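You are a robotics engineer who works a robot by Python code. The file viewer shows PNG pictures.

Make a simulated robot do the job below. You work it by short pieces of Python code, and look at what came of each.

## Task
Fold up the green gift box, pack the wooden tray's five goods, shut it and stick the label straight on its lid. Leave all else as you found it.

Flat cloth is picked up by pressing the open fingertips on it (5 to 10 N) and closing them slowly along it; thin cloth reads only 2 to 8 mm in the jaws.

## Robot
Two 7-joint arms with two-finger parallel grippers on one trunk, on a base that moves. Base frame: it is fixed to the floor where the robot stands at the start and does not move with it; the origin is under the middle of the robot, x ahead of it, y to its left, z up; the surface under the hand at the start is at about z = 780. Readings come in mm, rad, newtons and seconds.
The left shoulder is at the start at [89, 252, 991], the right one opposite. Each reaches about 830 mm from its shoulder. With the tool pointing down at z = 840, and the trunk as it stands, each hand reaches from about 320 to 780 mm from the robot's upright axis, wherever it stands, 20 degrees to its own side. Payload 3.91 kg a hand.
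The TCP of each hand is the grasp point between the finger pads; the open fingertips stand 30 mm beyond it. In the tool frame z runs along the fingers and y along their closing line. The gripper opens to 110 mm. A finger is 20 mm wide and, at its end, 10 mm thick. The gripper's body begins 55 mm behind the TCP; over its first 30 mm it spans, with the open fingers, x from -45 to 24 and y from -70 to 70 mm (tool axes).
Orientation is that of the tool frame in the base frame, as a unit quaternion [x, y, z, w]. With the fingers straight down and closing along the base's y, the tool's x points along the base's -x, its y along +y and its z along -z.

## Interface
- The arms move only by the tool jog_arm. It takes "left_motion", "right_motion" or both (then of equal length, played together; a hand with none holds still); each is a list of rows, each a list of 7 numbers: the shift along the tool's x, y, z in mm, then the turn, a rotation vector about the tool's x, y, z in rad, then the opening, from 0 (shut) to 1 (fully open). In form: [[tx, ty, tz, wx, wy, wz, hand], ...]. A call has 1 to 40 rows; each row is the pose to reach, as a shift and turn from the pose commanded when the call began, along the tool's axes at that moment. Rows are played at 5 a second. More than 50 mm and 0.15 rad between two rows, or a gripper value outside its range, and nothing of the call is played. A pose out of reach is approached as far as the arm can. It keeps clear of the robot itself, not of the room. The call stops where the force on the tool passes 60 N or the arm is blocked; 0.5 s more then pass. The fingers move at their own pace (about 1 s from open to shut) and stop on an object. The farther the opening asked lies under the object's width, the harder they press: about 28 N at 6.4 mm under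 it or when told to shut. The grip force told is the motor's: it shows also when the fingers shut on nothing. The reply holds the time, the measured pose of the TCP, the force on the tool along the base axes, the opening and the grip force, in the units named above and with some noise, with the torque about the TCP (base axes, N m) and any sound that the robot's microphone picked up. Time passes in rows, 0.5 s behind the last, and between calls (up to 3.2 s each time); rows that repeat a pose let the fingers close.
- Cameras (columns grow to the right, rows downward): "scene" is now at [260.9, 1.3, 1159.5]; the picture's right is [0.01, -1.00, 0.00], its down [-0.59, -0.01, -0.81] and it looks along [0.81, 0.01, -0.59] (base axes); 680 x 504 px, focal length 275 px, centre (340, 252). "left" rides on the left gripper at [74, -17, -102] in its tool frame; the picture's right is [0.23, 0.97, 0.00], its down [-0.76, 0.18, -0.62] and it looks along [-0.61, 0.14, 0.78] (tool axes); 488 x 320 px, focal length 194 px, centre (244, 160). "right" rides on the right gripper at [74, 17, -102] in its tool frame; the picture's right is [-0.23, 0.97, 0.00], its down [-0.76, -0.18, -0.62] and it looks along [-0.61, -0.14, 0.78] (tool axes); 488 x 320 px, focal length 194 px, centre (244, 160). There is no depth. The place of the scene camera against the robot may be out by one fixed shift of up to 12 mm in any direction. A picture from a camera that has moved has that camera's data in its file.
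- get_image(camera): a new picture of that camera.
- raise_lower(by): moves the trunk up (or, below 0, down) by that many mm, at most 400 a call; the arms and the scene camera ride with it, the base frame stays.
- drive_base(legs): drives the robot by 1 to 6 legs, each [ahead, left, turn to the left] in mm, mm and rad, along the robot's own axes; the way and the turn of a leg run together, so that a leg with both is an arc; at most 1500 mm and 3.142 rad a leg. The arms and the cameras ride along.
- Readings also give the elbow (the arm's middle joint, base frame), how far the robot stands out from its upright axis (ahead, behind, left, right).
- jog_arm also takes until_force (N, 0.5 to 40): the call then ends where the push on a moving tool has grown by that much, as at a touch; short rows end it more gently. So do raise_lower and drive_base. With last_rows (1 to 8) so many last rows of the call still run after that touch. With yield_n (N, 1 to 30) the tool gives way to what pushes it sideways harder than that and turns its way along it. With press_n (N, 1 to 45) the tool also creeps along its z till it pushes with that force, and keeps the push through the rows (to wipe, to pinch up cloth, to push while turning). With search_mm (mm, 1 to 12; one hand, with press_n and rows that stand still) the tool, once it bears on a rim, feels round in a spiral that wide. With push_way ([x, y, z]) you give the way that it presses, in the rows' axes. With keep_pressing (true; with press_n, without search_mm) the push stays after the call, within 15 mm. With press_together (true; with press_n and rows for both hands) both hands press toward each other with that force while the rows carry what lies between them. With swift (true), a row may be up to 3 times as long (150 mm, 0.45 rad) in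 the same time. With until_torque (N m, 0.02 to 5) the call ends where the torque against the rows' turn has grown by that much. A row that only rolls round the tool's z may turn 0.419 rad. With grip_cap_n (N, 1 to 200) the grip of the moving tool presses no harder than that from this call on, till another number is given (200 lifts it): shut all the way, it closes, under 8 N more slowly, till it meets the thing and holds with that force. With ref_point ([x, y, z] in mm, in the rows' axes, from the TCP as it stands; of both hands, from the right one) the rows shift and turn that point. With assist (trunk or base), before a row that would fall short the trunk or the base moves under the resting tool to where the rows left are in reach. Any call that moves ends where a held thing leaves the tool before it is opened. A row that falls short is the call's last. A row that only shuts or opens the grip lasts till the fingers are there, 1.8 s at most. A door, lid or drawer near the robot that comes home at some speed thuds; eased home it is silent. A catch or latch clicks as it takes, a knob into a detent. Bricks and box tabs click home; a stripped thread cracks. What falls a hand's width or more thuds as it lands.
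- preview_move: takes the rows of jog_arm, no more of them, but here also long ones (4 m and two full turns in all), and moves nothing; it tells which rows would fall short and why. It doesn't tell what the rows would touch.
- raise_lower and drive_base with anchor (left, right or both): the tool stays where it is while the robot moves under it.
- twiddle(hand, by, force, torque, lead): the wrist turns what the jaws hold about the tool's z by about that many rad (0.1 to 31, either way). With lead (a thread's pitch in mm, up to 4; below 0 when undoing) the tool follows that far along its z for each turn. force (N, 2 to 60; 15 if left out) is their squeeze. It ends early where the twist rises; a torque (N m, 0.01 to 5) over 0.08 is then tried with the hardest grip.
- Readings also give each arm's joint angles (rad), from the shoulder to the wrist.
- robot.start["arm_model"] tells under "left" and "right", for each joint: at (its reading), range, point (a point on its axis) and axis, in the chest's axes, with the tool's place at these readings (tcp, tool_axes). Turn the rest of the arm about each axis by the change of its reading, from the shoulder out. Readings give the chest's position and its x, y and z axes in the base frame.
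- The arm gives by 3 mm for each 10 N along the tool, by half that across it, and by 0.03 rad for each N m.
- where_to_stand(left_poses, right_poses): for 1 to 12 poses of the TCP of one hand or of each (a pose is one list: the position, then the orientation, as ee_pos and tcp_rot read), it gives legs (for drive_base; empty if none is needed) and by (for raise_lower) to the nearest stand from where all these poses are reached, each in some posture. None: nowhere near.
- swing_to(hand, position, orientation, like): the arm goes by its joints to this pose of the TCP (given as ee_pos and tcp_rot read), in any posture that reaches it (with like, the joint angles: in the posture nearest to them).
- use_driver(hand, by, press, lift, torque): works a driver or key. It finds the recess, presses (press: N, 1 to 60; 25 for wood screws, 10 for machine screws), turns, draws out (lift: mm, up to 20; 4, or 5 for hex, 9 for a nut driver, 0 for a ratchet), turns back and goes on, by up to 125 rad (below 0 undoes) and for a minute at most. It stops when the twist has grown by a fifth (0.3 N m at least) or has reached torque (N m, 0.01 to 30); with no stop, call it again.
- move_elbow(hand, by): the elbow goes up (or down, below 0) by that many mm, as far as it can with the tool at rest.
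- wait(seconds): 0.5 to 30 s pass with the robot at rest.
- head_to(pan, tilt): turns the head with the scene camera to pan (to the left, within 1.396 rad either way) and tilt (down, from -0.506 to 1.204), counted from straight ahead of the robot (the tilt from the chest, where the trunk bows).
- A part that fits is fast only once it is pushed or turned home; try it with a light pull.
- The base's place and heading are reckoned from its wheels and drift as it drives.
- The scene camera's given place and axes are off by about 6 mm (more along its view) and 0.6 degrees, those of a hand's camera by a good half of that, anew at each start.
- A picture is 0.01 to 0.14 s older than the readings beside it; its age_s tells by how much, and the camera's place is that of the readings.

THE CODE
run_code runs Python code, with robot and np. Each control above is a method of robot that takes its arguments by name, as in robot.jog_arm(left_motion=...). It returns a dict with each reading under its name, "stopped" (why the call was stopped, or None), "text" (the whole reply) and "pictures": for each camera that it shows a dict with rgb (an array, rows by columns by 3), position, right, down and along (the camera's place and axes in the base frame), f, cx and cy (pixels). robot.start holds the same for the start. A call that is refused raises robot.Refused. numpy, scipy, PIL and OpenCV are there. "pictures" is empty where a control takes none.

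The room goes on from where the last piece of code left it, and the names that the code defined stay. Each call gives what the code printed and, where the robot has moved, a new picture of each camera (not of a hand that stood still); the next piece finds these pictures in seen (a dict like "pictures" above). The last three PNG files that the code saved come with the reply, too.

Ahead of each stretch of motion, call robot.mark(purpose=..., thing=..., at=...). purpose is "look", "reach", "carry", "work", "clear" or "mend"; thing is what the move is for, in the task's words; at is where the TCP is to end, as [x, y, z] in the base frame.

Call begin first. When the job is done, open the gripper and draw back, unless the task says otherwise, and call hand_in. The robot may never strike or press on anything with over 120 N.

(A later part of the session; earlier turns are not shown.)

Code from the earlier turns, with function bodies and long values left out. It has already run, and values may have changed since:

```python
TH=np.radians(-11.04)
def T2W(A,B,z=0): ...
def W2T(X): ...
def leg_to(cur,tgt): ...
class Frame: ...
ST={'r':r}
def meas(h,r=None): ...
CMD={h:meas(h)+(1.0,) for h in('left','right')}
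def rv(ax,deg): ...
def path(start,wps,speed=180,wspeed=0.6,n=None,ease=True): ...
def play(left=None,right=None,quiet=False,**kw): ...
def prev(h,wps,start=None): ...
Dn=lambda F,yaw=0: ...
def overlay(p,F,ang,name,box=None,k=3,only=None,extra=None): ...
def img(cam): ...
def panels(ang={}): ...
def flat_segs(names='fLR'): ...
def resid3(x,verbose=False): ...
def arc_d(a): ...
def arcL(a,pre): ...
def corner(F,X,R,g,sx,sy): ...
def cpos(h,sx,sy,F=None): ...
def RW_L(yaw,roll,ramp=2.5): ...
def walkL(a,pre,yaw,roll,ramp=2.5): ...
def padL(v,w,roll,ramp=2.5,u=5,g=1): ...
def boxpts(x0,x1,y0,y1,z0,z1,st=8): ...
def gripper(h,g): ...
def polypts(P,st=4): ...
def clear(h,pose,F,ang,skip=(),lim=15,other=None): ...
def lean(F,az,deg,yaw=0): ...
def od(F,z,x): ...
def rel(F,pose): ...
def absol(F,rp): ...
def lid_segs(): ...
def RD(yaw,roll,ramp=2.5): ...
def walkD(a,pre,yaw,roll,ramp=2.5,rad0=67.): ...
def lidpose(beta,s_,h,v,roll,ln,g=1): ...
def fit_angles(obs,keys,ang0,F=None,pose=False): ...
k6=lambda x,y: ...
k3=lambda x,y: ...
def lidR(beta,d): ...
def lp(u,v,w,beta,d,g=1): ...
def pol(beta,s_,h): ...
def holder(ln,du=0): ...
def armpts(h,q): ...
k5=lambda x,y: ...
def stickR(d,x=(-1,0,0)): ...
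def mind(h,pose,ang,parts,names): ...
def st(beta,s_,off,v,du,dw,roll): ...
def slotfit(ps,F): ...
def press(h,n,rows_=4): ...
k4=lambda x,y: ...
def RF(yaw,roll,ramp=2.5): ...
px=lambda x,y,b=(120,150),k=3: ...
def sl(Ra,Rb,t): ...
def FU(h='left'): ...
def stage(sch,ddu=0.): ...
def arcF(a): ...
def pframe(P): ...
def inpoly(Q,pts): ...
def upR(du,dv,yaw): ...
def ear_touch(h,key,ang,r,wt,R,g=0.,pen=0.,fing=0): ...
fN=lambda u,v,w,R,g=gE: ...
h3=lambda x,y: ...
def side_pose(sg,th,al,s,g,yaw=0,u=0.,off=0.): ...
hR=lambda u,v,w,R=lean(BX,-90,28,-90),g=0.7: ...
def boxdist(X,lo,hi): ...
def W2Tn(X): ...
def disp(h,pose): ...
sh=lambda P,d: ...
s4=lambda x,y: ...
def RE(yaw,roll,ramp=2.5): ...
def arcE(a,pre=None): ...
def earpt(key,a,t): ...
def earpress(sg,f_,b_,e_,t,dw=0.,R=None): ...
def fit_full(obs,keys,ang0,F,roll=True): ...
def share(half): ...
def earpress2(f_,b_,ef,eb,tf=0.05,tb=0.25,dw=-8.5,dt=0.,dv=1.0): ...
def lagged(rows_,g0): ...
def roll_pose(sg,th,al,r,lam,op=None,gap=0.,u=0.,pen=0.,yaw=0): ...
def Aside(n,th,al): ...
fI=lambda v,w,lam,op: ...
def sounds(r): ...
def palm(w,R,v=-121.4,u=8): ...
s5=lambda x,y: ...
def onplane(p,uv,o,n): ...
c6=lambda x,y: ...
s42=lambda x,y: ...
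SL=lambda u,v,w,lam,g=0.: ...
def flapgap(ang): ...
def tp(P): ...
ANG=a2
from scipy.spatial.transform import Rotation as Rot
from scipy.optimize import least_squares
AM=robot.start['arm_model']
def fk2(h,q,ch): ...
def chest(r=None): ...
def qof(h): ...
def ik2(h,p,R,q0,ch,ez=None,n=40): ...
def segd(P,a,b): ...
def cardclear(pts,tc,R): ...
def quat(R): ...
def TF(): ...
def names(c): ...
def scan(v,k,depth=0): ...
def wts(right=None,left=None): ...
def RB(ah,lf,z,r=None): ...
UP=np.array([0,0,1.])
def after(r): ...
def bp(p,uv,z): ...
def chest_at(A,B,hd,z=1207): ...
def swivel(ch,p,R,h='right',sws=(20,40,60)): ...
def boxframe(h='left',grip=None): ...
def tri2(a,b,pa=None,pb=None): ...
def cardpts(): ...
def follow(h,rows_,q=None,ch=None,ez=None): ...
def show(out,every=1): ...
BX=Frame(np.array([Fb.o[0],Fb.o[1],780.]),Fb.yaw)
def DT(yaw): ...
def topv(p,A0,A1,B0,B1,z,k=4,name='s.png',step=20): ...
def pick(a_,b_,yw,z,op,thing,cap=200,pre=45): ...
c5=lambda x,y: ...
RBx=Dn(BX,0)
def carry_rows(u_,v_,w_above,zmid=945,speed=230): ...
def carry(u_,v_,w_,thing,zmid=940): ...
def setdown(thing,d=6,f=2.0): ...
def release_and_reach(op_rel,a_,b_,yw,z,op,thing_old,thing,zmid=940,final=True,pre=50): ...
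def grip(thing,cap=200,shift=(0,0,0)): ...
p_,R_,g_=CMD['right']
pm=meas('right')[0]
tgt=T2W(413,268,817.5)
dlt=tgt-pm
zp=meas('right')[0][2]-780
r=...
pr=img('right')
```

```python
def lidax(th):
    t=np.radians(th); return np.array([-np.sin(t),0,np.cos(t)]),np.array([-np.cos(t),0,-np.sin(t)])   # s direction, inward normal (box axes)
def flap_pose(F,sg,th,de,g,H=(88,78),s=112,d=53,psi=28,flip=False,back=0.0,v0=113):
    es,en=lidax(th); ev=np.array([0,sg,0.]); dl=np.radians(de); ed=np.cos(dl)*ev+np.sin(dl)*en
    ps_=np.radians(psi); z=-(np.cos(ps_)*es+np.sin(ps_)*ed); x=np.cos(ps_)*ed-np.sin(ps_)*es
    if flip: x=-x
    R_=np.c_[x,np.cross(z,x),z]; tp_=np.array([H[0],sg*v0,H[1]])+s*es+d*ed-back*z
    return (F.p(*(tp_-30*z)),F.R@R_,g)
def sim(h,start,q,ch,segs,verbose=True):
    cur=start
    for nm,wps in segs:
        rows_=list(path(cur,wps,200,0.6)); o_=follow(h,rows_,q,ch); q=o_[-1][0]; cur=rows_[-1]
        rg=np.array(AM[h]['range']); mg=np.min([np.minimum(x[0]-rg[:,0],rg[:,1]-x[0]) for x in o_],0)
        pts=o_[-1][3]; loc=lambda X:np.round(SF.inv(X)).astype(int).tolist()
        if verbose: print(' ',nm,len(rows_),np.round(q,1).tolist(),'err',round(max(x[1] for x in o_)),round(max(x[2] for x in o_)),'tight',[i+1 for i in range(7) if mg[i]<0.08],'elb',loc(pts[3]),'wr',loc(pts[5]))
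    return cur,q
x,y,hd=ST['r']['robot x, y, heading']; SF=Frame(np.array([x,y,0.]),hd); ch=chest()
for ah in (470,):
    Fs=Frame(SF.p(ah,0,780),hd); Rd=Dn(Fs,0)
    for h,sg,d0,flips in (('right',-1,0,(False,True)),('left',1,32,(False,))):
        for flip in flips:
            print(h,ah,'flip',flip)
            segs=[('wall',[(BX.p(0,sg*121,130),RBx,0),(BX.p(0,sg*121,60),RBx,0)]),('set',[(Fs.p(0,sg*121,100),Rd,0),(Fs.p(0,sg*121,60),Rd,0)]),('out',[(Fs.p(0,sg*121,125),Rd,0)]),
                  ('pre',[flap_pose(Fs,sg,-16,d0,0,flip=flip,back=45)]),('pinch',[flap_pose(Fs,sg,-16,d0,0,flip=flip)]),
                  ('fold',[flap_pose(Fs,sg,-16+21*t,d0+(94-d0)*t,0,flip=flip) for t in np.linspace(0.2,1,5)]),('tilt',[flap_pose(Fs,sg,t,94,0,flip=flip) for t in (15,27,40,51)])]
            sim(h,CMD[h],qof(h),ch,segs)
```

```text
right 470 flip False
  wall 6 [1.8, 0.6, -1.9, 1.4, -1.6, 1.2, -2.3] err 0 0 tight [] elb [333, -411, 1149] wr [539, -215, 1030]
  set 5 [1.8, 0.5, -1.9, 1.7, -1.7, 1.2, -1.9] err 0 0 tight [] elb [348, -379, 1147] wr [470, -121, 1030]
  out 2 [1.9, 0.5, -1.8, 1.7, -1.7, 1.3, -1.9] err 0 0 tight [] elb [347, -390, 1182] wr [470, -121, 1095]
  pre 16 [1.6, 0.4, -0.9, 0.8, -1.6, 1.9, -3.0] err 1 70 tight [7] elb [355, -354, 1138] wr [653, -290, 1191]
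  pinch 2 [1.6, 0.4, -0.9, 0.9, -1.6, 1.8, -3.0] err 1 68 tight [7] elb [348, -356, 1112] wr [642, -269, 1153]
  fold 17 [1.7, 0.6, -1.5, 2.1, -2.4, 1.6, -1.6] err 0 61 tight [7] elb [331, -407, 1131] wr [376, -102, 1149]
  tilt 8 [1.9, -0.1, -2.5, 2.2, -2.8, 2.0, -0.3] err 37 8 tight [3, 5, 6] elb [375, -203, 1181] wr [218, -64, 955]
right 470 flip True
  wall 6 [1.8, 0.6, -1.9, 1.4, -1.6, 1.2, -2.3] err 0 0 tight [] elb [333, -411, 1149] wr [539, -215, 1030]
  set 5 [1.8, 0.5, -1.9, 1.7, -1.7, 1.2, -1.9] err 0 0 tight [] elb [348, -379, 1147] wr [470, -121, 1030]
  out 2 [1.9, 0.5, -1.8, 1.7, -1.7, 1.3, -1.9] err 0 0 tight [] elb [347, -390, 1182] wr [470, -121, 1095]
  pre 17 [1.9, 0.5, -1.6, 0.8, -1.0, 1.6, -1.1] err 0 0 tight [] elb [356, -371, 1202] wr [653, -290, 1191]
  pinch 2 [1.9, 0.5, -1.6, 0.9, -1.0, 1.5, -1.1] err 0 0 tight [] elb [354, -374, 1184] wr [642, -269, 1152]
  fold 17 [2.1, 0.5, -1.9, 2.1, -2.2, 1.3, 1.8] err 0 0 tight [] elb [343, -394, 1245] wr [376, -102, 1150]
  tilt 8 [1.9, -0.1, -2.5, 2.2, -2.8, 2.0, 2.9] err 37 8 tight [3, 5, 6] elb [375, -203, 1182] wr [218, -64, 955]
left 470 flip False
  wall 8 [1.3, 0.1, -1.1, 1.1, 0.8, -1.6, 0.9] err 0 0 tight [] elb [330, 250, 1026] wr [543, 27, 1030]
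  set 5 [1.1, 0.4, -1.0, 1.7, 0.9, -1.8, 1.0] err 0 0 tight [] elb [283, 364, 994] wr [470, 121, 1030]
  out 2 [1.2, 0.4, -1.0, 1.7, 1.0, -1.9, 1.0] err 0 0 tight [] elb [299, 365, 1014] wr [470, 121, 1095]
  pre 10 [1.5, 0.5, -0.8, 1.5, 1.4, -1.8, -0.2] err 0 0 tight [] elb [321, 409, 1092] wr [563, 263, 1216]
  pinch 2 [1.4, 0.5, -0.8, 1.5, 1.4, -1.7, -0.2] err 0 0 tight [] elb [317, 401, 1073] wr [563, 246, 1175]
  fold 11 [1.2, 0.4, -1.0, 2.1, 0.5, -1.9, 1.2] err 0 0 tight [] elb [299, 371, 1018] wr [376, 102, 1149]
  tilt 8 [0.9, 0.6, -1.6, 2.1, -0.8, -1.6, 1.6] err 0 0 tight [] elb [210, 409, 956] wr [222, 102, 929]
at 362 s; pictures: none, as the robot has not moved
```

```python
def tuck_pose(F,th,de,r,lam,op,H=(80,78),v=10,pen=0.0):
    # left hand, closing axis along u; the front finger's inner tip edge on the tuck's outer face, r from its crease
    es,en=lidax(th); et,etn=lidax(th+de); C=np.array([H[0],v,H[1]])+158*es
    c_=C+r*et-(2.5-pen)*etn
    Rl=rv(np.array([0,1.,0]),-lam)@np.array([[0,1,0],[1,0,0],[0,0,-1.]])   # x=+v, y=+u, z=-w
    tp_=c_+Rl[:,1]*op/2
    if th+de<90+lam-3: tp_=tp_+Rl[:,1]*5
    return (F.p(*(tp_-30*Rl[:,2])),F.R@Rl,op/110)
print(np.round(Fs.R.T@Dn(Fs,-90),2))
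for ah in (470,):
    Fs=Frame(SF.p(ah,0,780),hd); Rd=Dn(Fs,0)
    st=(Fs.p(0,-121,100),Rd,0); q,_,_,pts=ik2('right',st[0],st[1],qof('right'),ch,n=200); print(pts[3][2])
    q,_,_,pts=ik2('right',st[0],st[1],q,ch,ez=1020,n=200); print(np.round(q,2))
    sg,d0,flip=-1,0,True
    # stand: axis A=-170,B=1130 -> label tips at A=35,B=800
    Rlab=SF.R@rv(np.array([0,1.,0]),5)@np.array([[0,0,1],[1,0,0],[0,1,0.]])
    print(np.round(SF.R.T@Rlab,2))
    segs=[('set',[(Fs.p(0,sg*121,60),Rd,0)]),('out',[(Fs.p(0,sg*121,125),Rd,0)]),
          ('pre',[flap_pose(Fs,sg,-16,d0,0,flip=flip,back=45)]),('pinch',[flap_pose(Fs,sg,-16,d0,0,flip=flip)]),
          ('fold',[flap_pose(Fs,sg,-16+21*t,d0+(94-d0)*t,0,flip=flip) for t in np.linspace(0.2,1,5)]),('tilt',[flap_pose(Fs,sg,t,94,0,flip=flip) for t in (15,27,40,51)]),
          ('back',[flap_pose(Fs,sg,51,94,0,flip=flip,back=45)])]
    cur,q=sim('right',st,q,ch,segs)
    for nm,Rl_ in (('cam left',Rlab),('cam right',Rlab@rv(UP,180))):
        print(nm); sim('right',cur,q,ch,[('prelabel',[(SF.p(230,-250,950),sl(cur[1],Rl_,0.5),0),(SF.p(135,-330,862),Rl_,0)]),('label',[(SF.p(175,-330,858),Rl_,0)]),('lift',[(SF.p(150,-330,930),Rl_,0)]),('place',[(SF.p(385,-19,885),SF.R@rv(np.array([0,1.,0]),10)@SF.R.T@Rl_,0)])])
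    sg,d0,flip=1,32,False
    segs=[('wall',[(BX.p(0,sg*121,130),RBx,0),(BX.p(0,sg*121,60),RBx,0)]),('set',[(Fs.p(0,sg*121,100),Rd,0),(Fs.p(0,sg*121,60),Rd,0)]),('out',[(Fs.p(0,sg*121,125),Rd,0)]),
          ('pre',[flap_pose(Fs,sg,-16,d0,0,flip=flip,back=45)]),('pinch',[flap_pose(Fs,sg,-16,d0,0,flip=flip)]),
          ('fold',[flap_pose(Fs,sg,-16+21*t,d0+(94-d0)*t,0,flip=flip) for t in np.linspace(0.2,1,5)]),('tilt',[flap_pose(Fs,sg,t,94,0,flip=flip) for t in (15,27,40,51)])]
    cur,q=sim('left',CMD['left'],qof('left'),ch,segs,False)
    T0=tuck_pose(Fs,51,0,52,15,62); bk=flap_pose(Fs,sg,51,94,0,back=40)
    sim('left',cur,q,ch,[('over',[bk,(Fs.p(-110,150,270),sl(bk[1],T0[1],0.5),0),(T0[0]+UP*25,T0[1],0)]),('tuck',[tuck_pose(Fs,51,de,52,15+de/8,62) for de in (0,20,40,60,78)]),('in',[tuck_pose(Fs,th_,107,50,28,62) for th_ in (55,68)])])
```

```text
[[-0.  1.  0.]
 [ 1.  0.  0.]
 [ 0.  0. -1.]]
1169.916040685116
[ 1.2  0.5 -1.1  1.7 -2.1  1.8 -2.1]
[[ 0.   0.1  1. ]
 [ 1.  -0.   0. ]
 [ 0.   1.  -0.1]]
  set 2 [1.2, 0.4, -1.1, 1.7, -2.2, 1.7, -2.1] err 0 0 tight [] elb [288, -369, 1007] wr [470, -121, 1030]
  out 2 [1.3, 0.4, -1.1, 1.7, -2.1, 1.8, -2.1] err 0 0 tight [] elb [303, -372, 1029] wr [470, -121, 1095]
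  pre 17 [1.6, 0.3, -0.6, 0.8, -1.8, 2.0, -1.1] err 0 0 tight [6] elb [357, -335, 1119] wr [653, -290, 1191]
  pinch 2 [1.5, 0.3, -0.6, 0.9, -1.8, 1.9, -1.0] err 0 0 tight [6] elb [347, -334, 1089] wr [642, -269, 1152]
  fold 17 [1.1, 0.3, -0.8, 2.1, -2.8, 2.0, 1.0] err 1 0 tight [5, 6] elb [273, -333, 973] wr [376, -102, 1150]
  tilt 8 [1.9, -0.1, -2.5, 2.2, -2.8, 2.0, 2.9] err 37 8 tight [3, 5, 6] elb [375, -203, 1182] wr [218, -64, 955]
  back 2 [1.9, -0.2, -2.5, 2.3, -2.8, 2.0, 2.9] err 60 15 tight [3, 5, 6, 7] elb [369, -178, 1170] wr [169, -66, 964]
cam left
  prelabel 16 [1.1, -0.4, -2.5, 2.4, -1.6, 2.0, 2.9] err 196 76 tight [2, 3, 4, 6, 7] elb [243, -111, 972] wr [-61, -69, 1008]
  label 2 [1.3, -0.4, -2.5, 2.5, -1.8, 2.0, 2.8] err 200 75 tight [2, 3, 4, 6] elb [277, -111, 1006] wr [-31, -82, 1009]
  lift 3 [1.1, -0.4, -2.5, 2.5, -1.4, 2.0, 3.0] err 190 74 tight [2, 3, 4, 6, 7] elb [248, -111, 977] wr [-56, -85, 1025]
  place 12 [1.9, -0.3, -2.5, 2.0, -2.8, 2.0, 1.2] err 166 71 tight [2, 3, 4, 6, 7] elb [360, -145, 1167] wr [201, -19, 934]
cam right
  prelabel 15 [2.0, 2.5, -2.5, 2.4, -2.4, -0.8, 1.0] err 593 175 tight [2, 3, 4, 5, 6, 7] elb [-220, -450, 1159] wr [33, -446, 983]
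  label 2 [2.1, 2.5, -2.5, 2.4, -2.3, -0.7, 0.9] err 222 43 tight [2, 3] elb [-215, -450, 1134] wr [57, -440, 988]
  lift 3 [1.9, 2.5, -2.5, 2.5, -2.3, -0.8, 0.9] err 201 40 tight [2, 3, 4] elb [-223, -450, 1191] wr [21, -421, 1005]
  place 12 [2.9, 2.5, -2.5, 2.5, -2.8, 0.9, -3.0] err 509 176 tight [1, 2, 3, 4, 5, 6, 7] elb [-70, -450, 961] wr [208, -421, 1092]
  over 20 [1.8, 0.3, -1.3, 2.0, 1.3, -1.8, 0.1] err 107 17 tight [4] elb [374, 311, 1170] wr [366, 10, 1239]
  tuck 3 [1.7, 0.3, -1.6, 2.1, 0.9, -1.7, 0.2] err 0 0 tight [] elb [365, 315, 1125] wr [321, 10, 1139]
  in 2 [1.6, 0.3, -1.7, 2.0, 0.7, -1.6, 0.2] err 0 0 tight [] elb [357, 316, 1097] wr [321, 10, 1076]
at 362 s; pictures: none, as the robot has not moved
```

```python
def ik_sw(h,p,R,sw,q0,ch):
    sh_=ch[0]+ch[1]@np.array([20,-252 if h=='right' else 252,0]); wr=p-190*R[:,2]
    d=wr-sh_; L=np.linalg.norm(d); a_,b_=334.,308.6
    if L>a_+b_-1: return None
    x=(a_*a_-b_*b_+L*L)/(2*L); rr=np.sqrt(a_*a_-x*x); e=d/L
    lat=ch[1][:,1]*(-1 if h=='right' else 1); side=lat-e*(lat@e); side/=np.linalg.norm(side); up=np.cross(side,e)*(1 if h=='right' else -1)
    el=sh_+x*e+rr*(np.cos(np.radians(sw))*side+np.sin(np.radians(sw))*up)
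    def res(q):
        pts,tc,Rt,ax=fk2(h,q,ch); return np.r_[(tc-p)/300,Rot.from_matrix(R@Rt.T).as_rotvec(),0.3*(pts[3]-el)/300]
    s_=least_squares(res,q0,max_nfev=60); return s_.x,el
def scan_sw(h,P_,q0,sws=(30,15,0,-15,-30,-45,-60,-75)):
    rg=np.array(AM[h]['range']); q=q0; out=[]
    for sw in sws:
        o=ik_sw(h,P_[0],P_[1],sw,q,ch)
        if o is None: print('far'); return
        q,el=o; m=np.minimum(q-rg[:,0],rg[:,1]-q); 
        print('   ',sw,np.round(q,1).tolist(),'OK' if m.min()>0.03 else 'x'+str([i+1 for i in range(7) if m[i]<=0.03]),np.round(SF.inv(el)).astype(int).tolist())
qs=np.array([1.5,0.4,-1.3,2.1,-2.5,1.7,1.0])
for th_,psi_ in ((5,28),(28,28),(51,28),(51,5)):
    print('theta',th_,'psi',psi_); scan_sw('right',flap_pose(Fs,-1,th_,94,0,flip=True,psi=psi_),qs)
print('label pick'); scan_sw('right',(SF.p(175,-330,858),Rlab),np.array([0.3,0.6,-1.3,2.1,-2.5,1.0,0.0]))
print('label place'); scan_sw('right',(SF.p(385,-19,885),SF.R@rv(np.array([0,1.,0]),10)@SF.R.T@Rlab),np.array([1.0,0.4,-1.3,2.1,-3.0,1.5,0.5]))
```

```text
theta 5 psi 28
    30 [2.2, 0.5, -2.1, 2.1, -2.1, 1.2, 1.9] OK [342, -376, 1288]
    15 [2.0, 0.5, -1.9, 2.1, -2.2, 1.4, 1.8] OK [342, -400, 1224]
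    0 [1.7, 0.6, -1.6, 2.1, -2.3, 1.6, 1.6] OK [335, -408, 1156]
    -15 [1.5, 0.5, -1.3, 2.1, -2.4, 1.7, 1.4] OK [321, -400, 1089]
    -30 [1.3, 0.5, -1.0, 2.1, -2.6, 1.9, 1.2] OK [300, -376, 1028]
    -45 [1.1, 0.3, -0.8, 2.1, -2.8, 2.0, 1.0] x[6] [275, -337, 977]
    -60 [0.9, 0.2, -0.6, 2.1, -3.0, 2.0, 0.8] x[5, 6] [247, -287, 939]
    -75 [0.8, -0.0, -0.5, 2.1, -3.3, 2.0, 0.5] x[5, 6] [217, -229, 917]
theta 28 psi 28
    30 [1.9, 0.5, -2.1, 2.3, -2.9, 1.7, 2.1] x[5] [352, -377, 1173]
    15 [1.6, 0.6, -1.8, 2.3, -3.0, 1.7, 1.9] x[5] [327, -402, 1109]
    0 [1.3, 0.6, -1.6, 2.3, -3.1, 1.8, 1.6] x[5] [291, -410, 1045]
    -15 [1.1, 0.6, -1.3, 2.3, -3.2, 1.8, 1.4] x[5] [249, -402, 986]
    -30 [0.8, 0.5, -1.1, 2.3, -3.4, 1.7, 1.1] x[5] [201, -377, 936]
    -45 [0.6, 0.3, -0.9, 2.3, -3.5, 1.6, 0.9] x[5] [153, -338, 899]
    -60 [0.5, 0.2, -0.7, 2.3, -3.6, 1.5, 0.7] x[5] [106, -286, 876]
    -75 [0.3, -0.0, -0.6, 2.3, -3.6, 1.4, 0.4] x[5] [64, -227, 870]
theta 51 psi 28
    30 [1.4, 0.5, -2.1, 2.2, -3.7, 1.9, 2.0] x[5] [307, -377, 1041]
    15 [1.2, 0.6, -1.9, 2.2, -3.8, 1.8, 1.8] x[5] [260, -401, 996]
    0 [0.9, 0.6, -1.6, 2.2, -3.9, 1.6, 1.6] x[5] [204, -409, 956]
    -15 [0.7, 0.6, -1.3, 2.2, -4.0, 1.4, 1.5] x[5] [144, -401, 922]
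    -30 [0.4, 0.5, -1.0, 2.2, -4.1, 1.2, 1.3] x[5] [84, -376, 896]
    -45 [0.2, 0.3, -0.8, 2.2, -4.2, 1.0, 1.2] x[5] [28, -337, 881]
    -60 [0.1, 0.2, -0.6, 2.2, -4.2, 0.8, 1.0] x[5] [-19, -287, 877]
    -75 [-0.0, -0.0, -0.5, 2.2, -4.2, 0.6, 0.9] x[5] [-56, -229, 885]
theta 51 psi 5
    30 [1.7, 0.5, -2.1, 2.3, -3.0, 1.7, 2.1] x[5] [339, -384, 1121]
    15 [1.4, 0.6, -1.9, 2.3, -3.2, 1.7, 1.9] x[5] [303, -408, 1063]
    0 [1.2, 0.6, -1.6, 2.3, -3.3, 1.7, 1.6] x[5] [258, -417, 1007]
    -15 [0.9, 0.6, -1.3, 2.3, -3.4, 1.6, 1.4] x[5] [206, -408, 957]
    -30 [0.6, 0.5, -1.0, 2.3, -3.5, 1.6, 1.1] x[5] [152, -383, 916]
    -45 [0.4, 0.3, -0.8, 2.3, -3.6, 1.5, 0.9] x[5] [99, -343, 886]
    -60 [0.3, 0.2, -0.7, 2.3, -3.6, 1.4, 0.7] x[5] [50, -291, 871]
    -75 [0.2, -0.0, -0.5, 2.3, -3.7, 1.2, 0.5] x[5] [9, -231, 871]
label pick
    30 [1.1, 1.0, -2.7, 2.2, -4.6, 2.1, 0.7] x[3, 5, 6] [153, -524, 1046]
    15 [0.8, 1.2, -2.3, 2.2, -4.7, 1.9, 0.6] x[5] [90, -550, 1064]
    0 [0.2, 1.3, -1.6, 2.2, -4.8, 1.6, 0.6] x[5] [21, -559, 1078]
    -15 [-0.5, 1.2, -0.8, 2.2, -4.9, 1.4, 0.7] x[5] [-48, -550, 1088]
    -30 [-0.8, 1.0, -0.4, 2.2, -5.0, 1.1, 0.7] x[5] [-114, -523, 1094]
    -45 [-0.9, 0.8, -0.2, 2.2, -5.2, 0.9, 0.8] x[5] [-171, -481, 1094]
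    -60 [-0.9, 0.6, -0.1, 2.2, -5.4, 0.7, 1.0] x[5] [-215, -426, 1088]
    -75 [-0.9, 0.3, 0.1, 2.2, -5.7, 0.6, 1.3] x[5] [-244, -363, 1078]
label place
    30 [1.3, 0.2, -2.0, 2.0, -3.6, 1.9, 0.3] x[5] [308, -300, 1004]
    15 [1.1, 0.3, -1.8, 2.0, -3.8, 1.8, 0.1] x[5] [262, -321, 959]
    0 [0.9, 0.3, -1.6, 2.0, -3.9, 1.7, -0.1] x[5] [208, -327, 922]
    -15 [0.6, 0.3, -1.4, 2.0, -4.1, 1.5, -0.3] x[5] [148, -320, 893]
    -30 [0.4, 0.2, -1.1, 2.0, -4.2, 1.3, -0.4] x[5] [87, -299, 875]
    -45 [0.2, 0.1, -1.0, 2.0, -4.2, 1.1, -0.5] x[5] [29, -267, 869]
    -60 [0.1, -0.0, -0.8, 2.0, -4.3, 0.9, -0.6] x[5] [-22, -224, 876]
    -75 [-0.1, -0.2, -0.7, 2.0, -4.3, 0.7, -0.7] x[5] [-62, -174, 895]
at 362 s; pictures: none, as the robot has not moved
```

```python
p_,R_,_=CMD['right']; u_,v_,w_=BX.inv(p_)
robot.mark(purpose='clear',thing='chocolate bar',at=[float(x) for x in BX.p(u_,v_,125)])
r=play(right=[(p_,R_,56/110)],quiet=True); print(r['right_grip_width'],sounds(r))
o26=27/110
wR=[(BX.p(u_,v_,w_+25),RBx,56/110),(BX.p(u_,v_-8,112),RBx,50/110),(BX.p(3,-80,132),RBx,o26),(BX.p(3,-122,122),RBx,o26),(BX.p(3,-122.5,95),RBx,o26),(BX.p(3,-122.5,62),RBx,o26)]
wL=[(BX.p(-15,200,150),sl(CMD['left'][1],RBx,0.6),o26),(BX.p(3,121,128),RBx,o26),(BX.p(3,120.5,95),RBx,o26),(BX.p(3,120.5,62),RBx,o26)]
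rowsR=list(path(CMD['right'],wR,130,0.6)); rowsL=list(path(CMD['left'],wL,130,0.6,n=len(rowsR)))
print(len(rowsR),len(rowsL))
show(follow('right',rowsR),4)
for a_,b_ in zip(rowsR,rowsL): print(np.round(BX.inv(a_[0])),np.round(BX.inv(b_[0])),clear('right',a_,BX,ANG,lim=7),clear('left',b_,BX,ANG,lim=7))
```

```text
56.3 []
10 10
0 [1.75, 0.39, -1.85, 1.33, -1.64, 1.22, -2.15] 0 0 elb [387, 351, 1146] [58, 83, 136, 117, 179]
4 [1.87, 0.54, -1.81, 1.48, -1.58, 1.3, -2.18] 0 0 elb [398, 304, 1183] [82, 121, 135, 107, 186]
8 [1.78, 0.59, -1.85, 1.43, -1.63, 1.21, -2.27] 0 0 elb [396, 283, 1157] [67, 116, 130, 100, 179]
9 [1.76, 0.58, -1.86, 1.41, -1.64, 1.18, -2.27] 0 0 elb [395, 286, 1150] [62, 111, 129, 98, 178]
[  3. -36.  67.] [-35. 272. 164.] [] []
[  3. -36.  85.] [-29. 252. 160.] [] []
[  3. -41. 107.] [-22. 228. 156.] [] []
[  3. -55. 123.] [-15. 201. 150.] [] []
[  3. -80. 132.] [ -7. 167. 144.] [] []
[   3. -110.  128.] [  0. 134. 137.] [] []
[   3. -122.  118.] [  3. 121. 127.] [] []
[   3. -123.   94.] [  3. 121. 101.] [] []
[   3. -123.   76.] [  3. 120.  79.] [] []
[   3. -123.   62.] [  3. 120.  62.] [] []
at 363 s; pictures: scene, right
```

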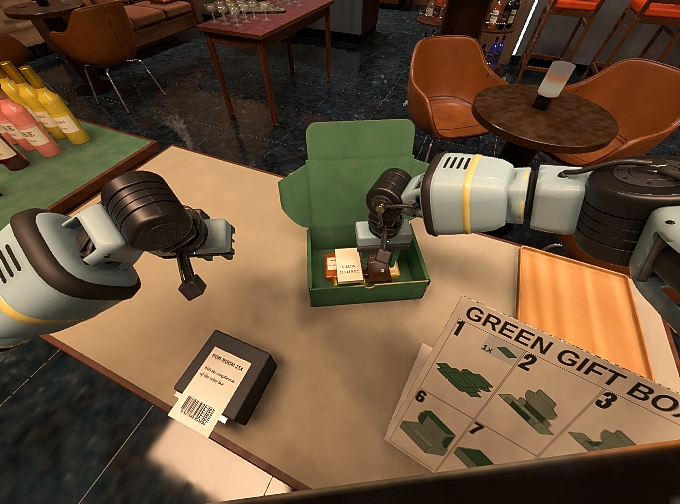

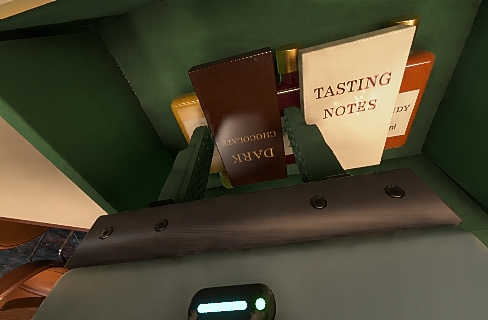

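```python
rowsR=[(a_[0],a_[1],56/110) if i<3 else a_ for i,a_ in enumerate(rowsR)]
rowsR=rowsR[:7]+[(BX.p(3,-122.5,108),RBx,o26)]+rowsR[7:]; rowsL=rowsL[:7]+[(BX.p(3,120.5,113),RBx,o26)]+rowsL[7:]
robot.mark(purpose='reach',thing='side walls of the green gift box',at=[float(x) for x in rowsR[-1][0]])
r=play(left=rowsL,right=rowsR); print(sounds(r))
pl=img('left'); pr=img('right')
overlay(pl,BX,ANG,'l.png',(0,0,488,320),2.5 if False else 3,only=['oL','iL','base']); overlay(pr,BX,ANG,'r.png',(0,0,488,320),3,only=['oR','iR','base'])
```

```text
!! off right 3.0 0.008
 left: tcp[  3.1 122.2  61.2] tip[  3.1 122.4  31.2] F[-0.3 -1.3  1.1] T[-0.01, 0.01, -0.05] w27.0 g0.0 q[1.32, 0.06, -1.09, 1.1, 0.86, -1.64, 0.86] elbT[  69.6  858.8 1028.7]
 right: tcp[   4.5 -124.9   60.9] tip[   4.6 -124.9   30.9] F[ 0.6  0.5 -0.3] T[-0.02, 0.01, 0.01] w27.4 g0.1 q[1.75, 0.58, -1.86, 1.4, -1.64, 1.18, -2.28] elbT[ 393.4  285.  1148.5]
[]
at 366 s; pictures: scene, right, left, l.png, r.png
```

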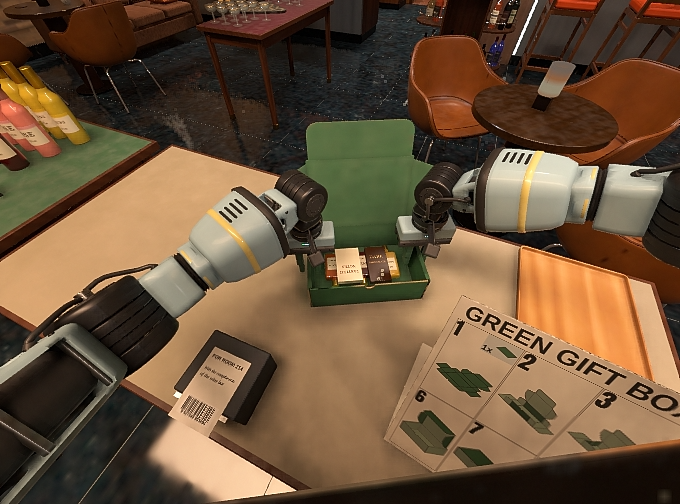

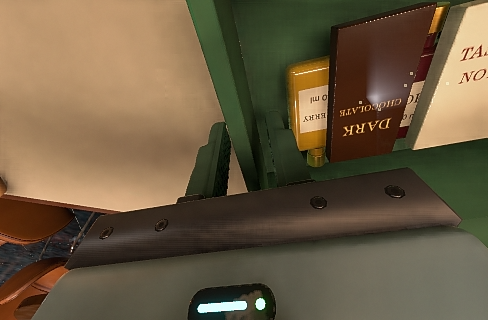

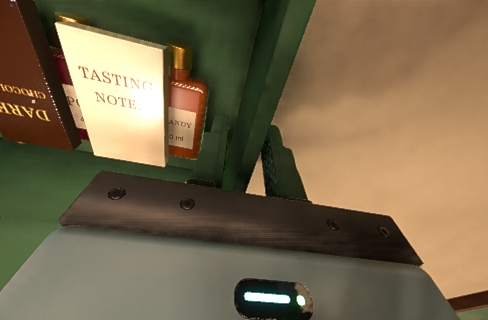

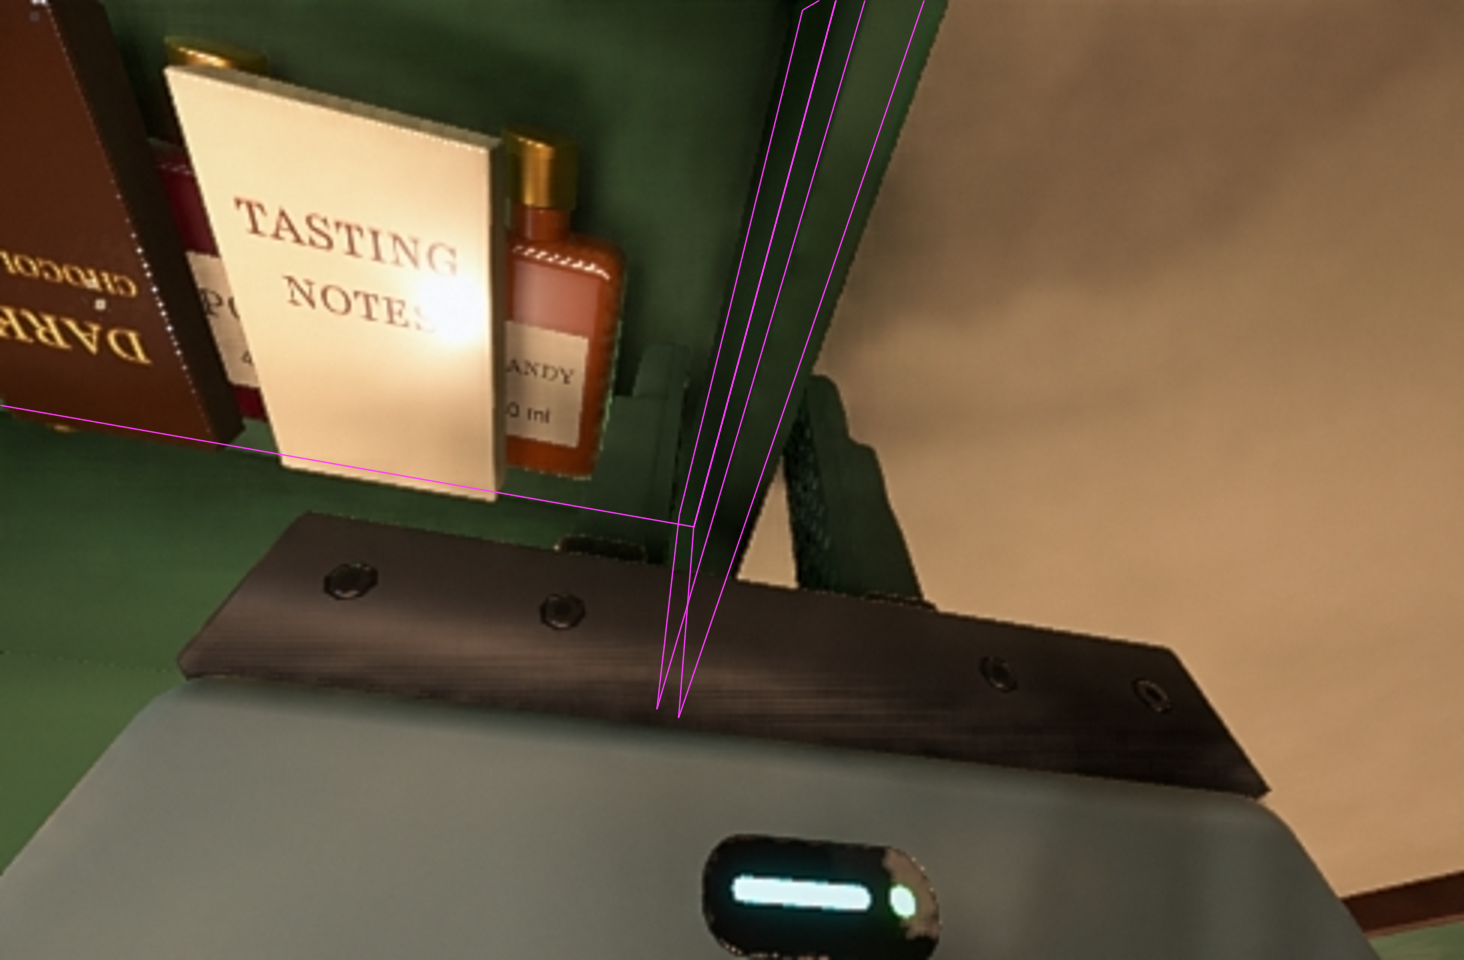

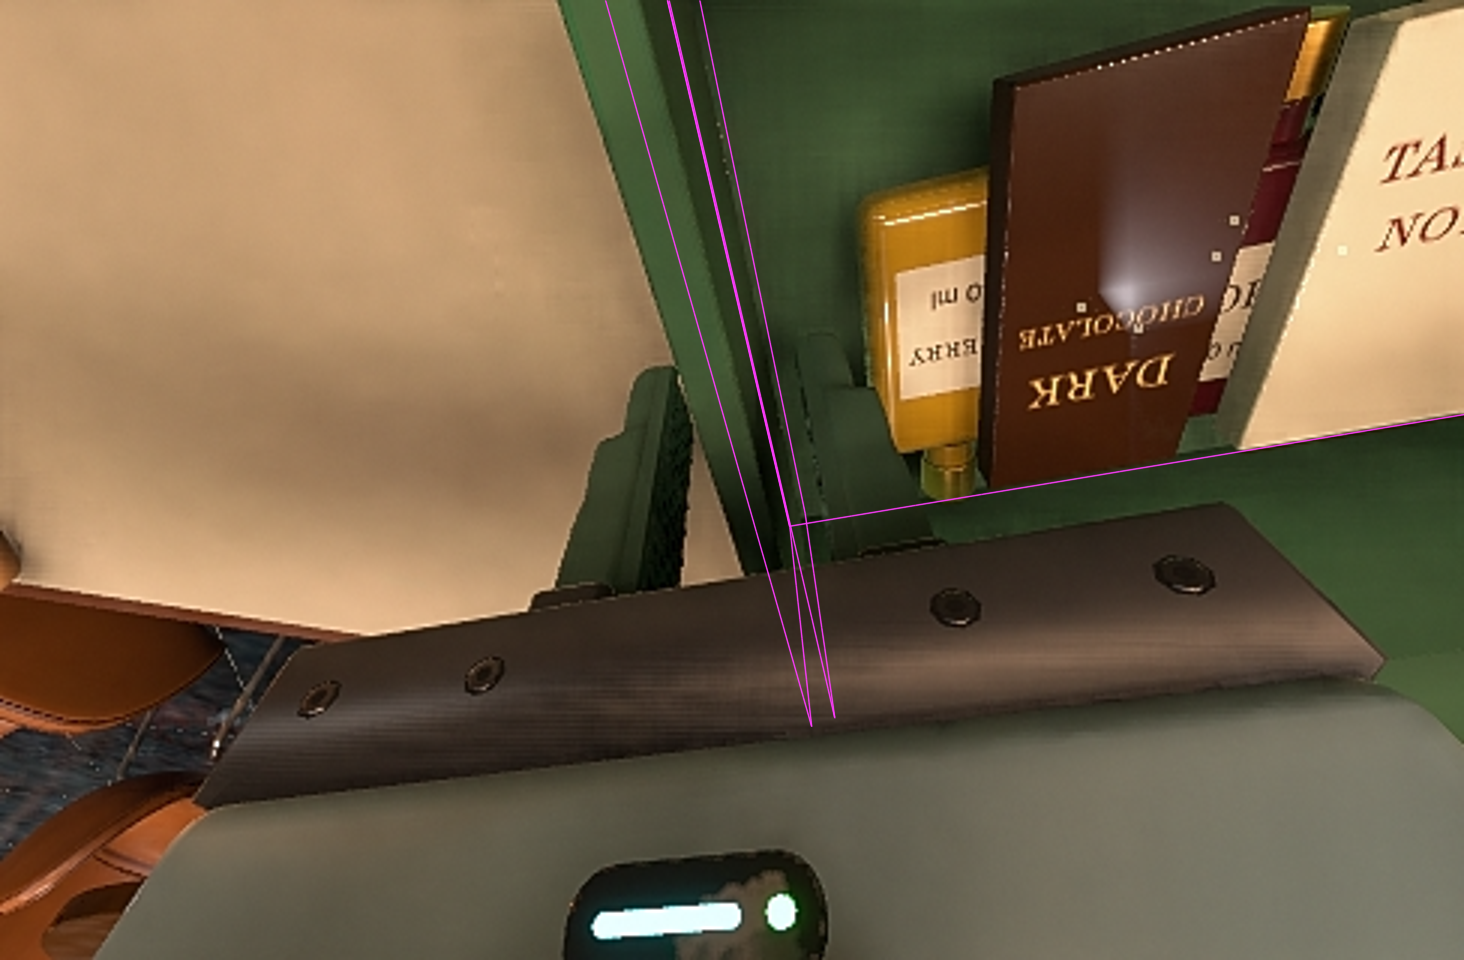

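```python
pL,RL_,_=CMD['left']; pR,RR,_=CMD['right']
robot.mark(purpose='reach',thing='side walls of the green gift box',at=[float(x) for x in pR])
r=play(left=[(pL,RL_,0.0)],right=[(pR,RR,0.0)],grip_cap_n=20)
pm,Rm_=meas('left'); GRIPL=(Rm_.T@(BX.o-pm),Rm_.T@BX.R)
pm,Rm_=meas('right'); GRIPR=(Rm_.T@(BX.o-pm),Rm_.T@BX.R)
assert r['left_grasp_force']>12 and r['right_grasp_force']>12
robot.mark(purpose='carry',thing='packed green gift box',at=[float(x) for x in pR+UP*38])
r=play(left=[(pL+UP*d_,RL_,0.0) for d_ in (5,16,29,38)],right=[(pR+UP*d_,RR,0.0) for d_ in (5,16,29,38)])
cur=np.array(r['robot x, y, heading']); t_=T2W(-170,1130,0); goal=np.array([t_[0],t_[1],TH])
leg=[float(x) for x in leg_to(cur,goal)]; print(leg)
# sweep of the right arm and the box along the arc
SF0=Frame(np.array([cur[0],cur[1],0.]),cur[2]); pts,tc,Rt,_=fk2('right',qof('right'),chest()); Fb,_=boxframe()
locp=np.array([SF0.inv(x) for x in pts]); loct=SF0.inv(tc); corners=[SF0.inv(Fb.p(-83,s_*127,0)) for s_ in (-1,1)]
x_,y_,h_=cur
for i in range(21):
    Fi=Frame(np.array([x_,y_,0.]),h_)
    if i%2==0: print(np.round(W2T(Fi.o)[:2]),cardclear(np.array([Fi.p(*x) for x in locp]),Fi.p(*loct),Fi.R@SF0.R.T@Rt),[np.round(W2T(Fi.p(*c))[:2]).tolist() for c in corners])
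    hm=h_+leg[2]/40; x_+=(leg[0]*np.cos(hm)-leg[1]*np.sin(hm))/20; y_+=(leg[0]*np.sin(hm)+leg[1]*np.cos(hm))/20; h_+=leg[2]/20
```

```text
left: tcp[  3.  121.2  60.9] tip[  3.  121.2  30.9] F[ 0.5 -3.1  0.2] T[-0.01, 0.03, 0.01] w8.9 g18.6 q[1.32, 0.06, -1.09, 1.11, 0.86, -1.64, 0.86] elbT[  69.6  858.8 1028.7]
 right: tcp[   4.5 -124.5   61. ] tip[   4.6 -124.4   31. ] F[ 0.5  2.7 -0.4] T[-0.04, 0.0, -0.04] w9.2 g19.1 q[1.75, 0.58, -1.86, 1.4, -1.64, 1.18, -2.28] elbT[ 393.4  285.  1148.5]
  >> ['left_mean force: [0.59, -1.16, 0.02]', 'right_mean force: [-0.21, 1.05, 0.12]']
 left: tcp[  3.4 121.7  98.6] tip[  3.4 121.7  68.6] F[-0.5 -1.5 -2. ] T[-0.06, -0.02, -0.09] w8.9 g18.9 q[1.36, 0.08, -1.06, 1.18, 0.88, -1.73, 0.88] elbT[  72.6  865.6 1039.7]
 right: tcp[   4.4 -124.4   97.8] tip[   4.5 -124.3   67.8] F[ 1.9  1.4 -1.7] T[-0.0, 0.05, -0.08] w9.2 g19.5 q[1.81, 0.62, -1.83, 1.46, -1.62, 1.24, -2.26] elbT[ 395.7  275.6 1169.1]
[94.15814597522363, 653.7616982203333, -0.5116843494201739]
[-96. 481.] [74, 125, 135, 104, 184] [[408.0, 513.0], [288.0, 737.0]]
[-119.  543.] [69, 96, 131, 104, 182] [[387.0, 550.0], [279.0, 779.0]]
[-138.  606.] [66, 71, 136, 118, 177] [[368.0, 587.0], [271.0, 822.0]]
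[-153.  670.] [62, 50, 149, 142, 178] [[350.0, 625.0], [266.0, 865.0]]
[-166.  735.] [59, 39, 168, 173, 189] [[335.0, 665.0], [263.0, 908.0]]
[-175.  801.] [59, 43, 193, 208, 207] [[322.0, 704.0], [262.0, 951.0]]
[-181.  866.] [69, 61, 222, 245, 231] [[310.0, 745.0], [264.0, 995.0]]
[-183.  932.] [94, 90, 253, 284, 260] [[301.0, 786.0], [267.0, 1038.0]]
[-182.  999.] [128, 125, 287, 321, 291] [[294.0, 827.0], [273.0, 1081.0]]
[-178. 1064.] [168, 165, 322, 357, 325] [[289.0, 869.0], [281.0, 1123.0]]
[-170. 1130.] [211, 208, 358, 395, 360] [[286.0, 911.0], [291.0, 1165.0]]
at 369 s; pictures: scene, right, left
```

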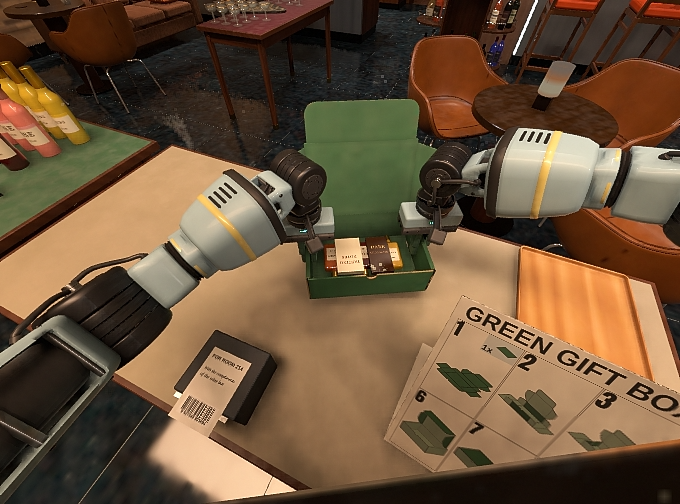

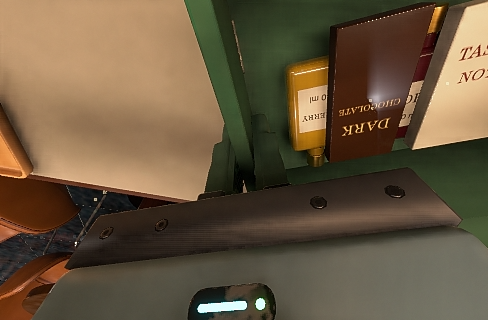

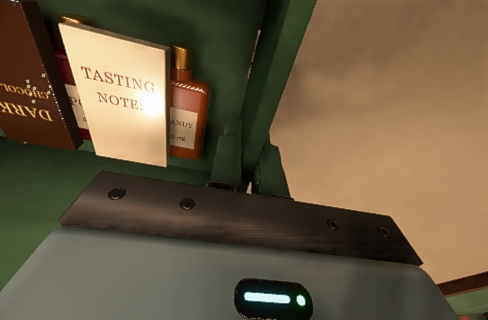

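```python
fake={'robot x, y, heading':goal}
robot.mark(purpose='carry',thing='packed green gift box',at=[float(x) for x in RB(540,-220,878,fake)])
r=robot.drive_base(legs=[leg]); after(r)
Fb,Rb=boxframe(); Fb2,_=boxframe('right',GRIPR); print(np.round(W2T(Fb.o)),np.round(W2T(Fb2.o)),np.degrees(Fb.yaw-TH),np.degrees(Fb2.yaw-TH))
ps=img('scene'); PS_u=ps
print([bp(ps,uv,780) for uv in [(60,400),(600,400)]])
```

```text
stopped: None [] | robot [-166. 1141.] 0.4 chest [-143. 1144. 1208.] 19.3 [-458.0, 56.0] [598.0, 280.0, 329.0, 497.0]
left tcpT [ 377. 1174.  880.] F [-1.3, -1.5, -2.0] T [-0.02, 0.05, -0.02] w 8.9 elb [ 166. 1398. 1039.] [ 1.4  0.1 -1.1  1.2  0.9 -1.7  0.9]
right tcpT [377. 928. 879.] F [1.0, 2.5, -2.7] T [0.04, 0.02, -0.01] w 9.2 elb [ 166.  725. 1169.] [ 1.8  0.6 -1.8  1.5 -1.6  1.2 -2.3]
[ 372. 1052.  819.] [ 373. 1053.  818.] -0.5447085948086152 -0.29940789503777127
[[141, 1635], [53, 653]]
at 375 s; pictures: scene, right, left
```

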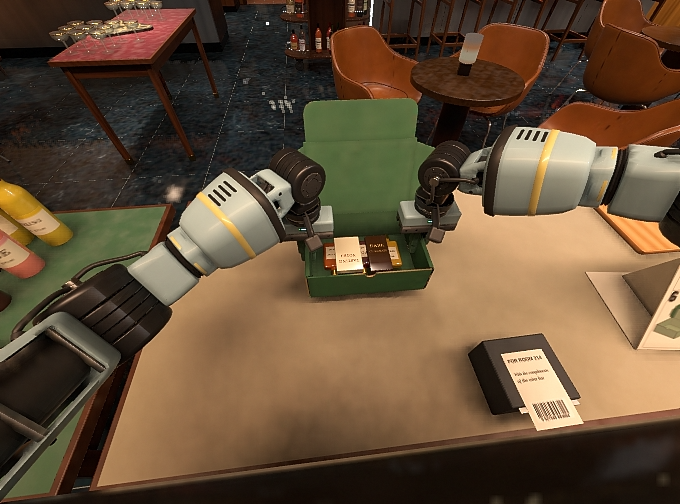

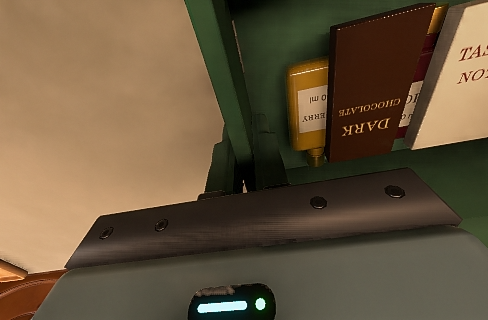

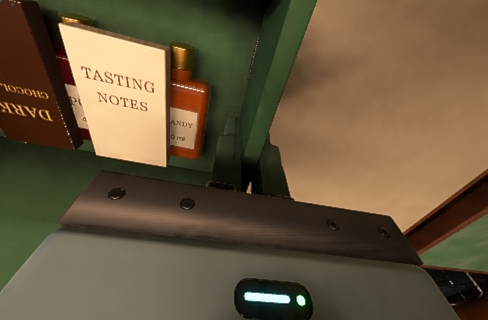

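```python
x,y,hd=ST['r']['robot x, y, heading']; SF=Frame(np.array([x,y,0.]),hd); ch=chest()
for ah in (465,490):
    Fs=Frame(SF.p(ah,0,780),hd); Rd=Dn(Fs,0); sg,d0=1,32
    wps=[(Fs.p(3,121,62),Rd,0),(Fs.p(3,121,125),Rd,0),flap_pose(Fs,sg,-16,d0,0,back=45),flap_pose(Fs,sg,-16,d0,0)]+[flap_pose(Fs,sg,-16+21*t,d0+(94-d0)*t,0) for t in (0.33,0.66,1)]+[flap_pose(Fs,sg,t,94,0) for t in (20,35,45,52)]+[flap_pose(Fs,sg,52,94,0,back=40)]
    print(ah); prev('left',wps)
    sim('left',CMD['left'],qof('left'),ch,[('a',wps[:2]),('pre',wps[2:3]),('fold',wps[3:7]),('tilt',wps[7:11]),('back',wps[11:])])
    P_=flap_pose(Fs,-1,-16,0,0,back=45); print('right pre wrist dist',np.linalg.norm(P_[0]-190*P_[1][:,2]-(ch[0]+ch[1]@np.array([20,-252,0]))))
```

```text
465
left every row is in reach
  a 6 [1.2, 0.4, -1.0, 1.7, 1.0, -1.9, 1.0] err 0 0 tight [] elb [296, 364, 1014] wr [468, 121, 1095]
  pre 10 [1.5, 0.5, -0.8, 1.5, 1.4, -1.8, -0.2] err 0 0 tight [] elb [316, 409, 1092] wr [558, 263, 1216]
  fold 13 [1.2, 0.4, -1.0, 2.1, 0.5, -1.9, 1.2] err 0 0 tight [] elb [295, 371, 1017] wr [371, 102, 1149]
  tilt 8 [0.9, 0.6, -1.6, 2.1, -0.8, -1.6, 1.7] err 0 0 tight [] elb [205, 409, 955] wr [216, 102, 924]
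  back 2 [0.9, 0.6, -1.7, 2.2, -0.9, -1.7, 1.6] err 0 0 tight [] elb [192, 409, 946] wr [176, 101, 931]
right pre wrist dist 607.877548940878
490
left every row is in reach
  a 6 [1.3, 0.4, -1.0, 1.6, 1.0, -1.9, 1.0] err 0 0 tight [] elb [305, 355, 1022] wr [493, 121, 1095]
  pre 10 [1.5, 0.5, -0.8, 1.3, 1.4, -1.8, -0.3] err 0 0 tight [] elb [328, 394, 1102] wr [583, 263, 1216]
  fold 13 [1.3, 0.4, -1.0, 2.0, 0.5, -1.9, 1.2] err 0 0 tight [] elb [301, 367, 1024] wr [396, 102, 1149]
  tilt 8 [0.9, 0.6, -1.5, 2.1, -0.8, -1.5, 1.6] err 0 0 tight [] elb [207, 407, 955] wr [241, 102, 924]
  back 2 [0.9, 0.6, -1.6, 2.2, -0.9, -1.6, 1.6] err 0 0 tight [] elb [193, 409, 947] wr [201, 101, 931]
right pre wrist dist 632.819994279246
at 375 s; pictures: scene
```

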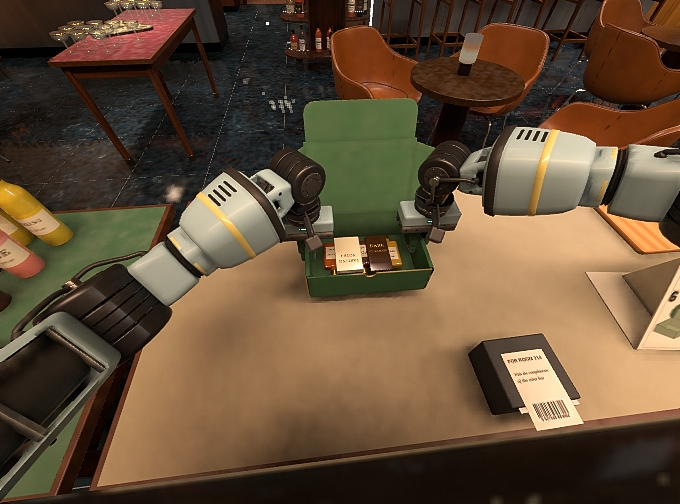

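```python
Fb,_=boxframe(); dv=SF.p(475,0,Fb.o[2])-Fb.o; print(np.round(dv))
pL,RL_,_=CMD['left']; pR,RR,_=CMD['right']
offs=[p[0] for p in path((np.zeros(3),np.eye(3),0),[(dv*0.6-UP*4,np.eye(3),0),(dv-UP*22,np.eye(3),0)],110,0.6)]+[dv-UP*d_ for d_ in (31,36.5,39)]
robot.mark(purpose='carry',thing='packed green gift box',at=[float(x) for x in pR+offs[-1]])
r=play(left=[(pL+o_,RL_,0.0) for o_ in offs],right=[(pR+o_,RR,0.0) for o_ in offs])
Fb,_=boxframe(); Fb2,_=boxframe('right',GRIPR); print(np.round(W2T(Fb.o),1),np.round(W2T(Fb2.o),1),r['left_ft_force'],r['right_ft_force'],sounds(r))
o_=(Fb.o+Fb2.o)/2; BX=Frame(np.array([o_[0],o_[1],780.]),(Fb.yaw+Fb2.yaw)/2)
ps=img('scene'); overlay(ps,BX,ANG,'s.png',(170,110,450,380),4)
```

```text
[-45. 103.   0.]
 left: tcp[189.1 583.3  61.9] tip[189.  583.3  31.9] F[ 0.9  1.4 -0.3] T[0.11, 0.13, 0.06] w8.9 g19.1 q[1.15, 0.39, -1.02, 1.6, 0.88, -1.75, 0.94] elbT[ 112.2 1499.3  994.7]
 right: tcp[ 73.7 367.5  59.4] tip[ 73.9 367.5  29.4] F[ 0.6 -1.1  0.1] T[0.07, 0.16, 0.03] w9.2 g19.4 q[1.74, 0.48, -1.86, 1.62, -1.75, 1.21, -1.94] elbT[ 179.   765.6 1141.4]
[ 307.4 1145.9  781. ] [ 308.6 1146.7  778. ] [0.4, 1.6, -0.3] [0.9, -0.9, 0.1] []
at 378 s; pictures: scene, right, left, s.png
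```

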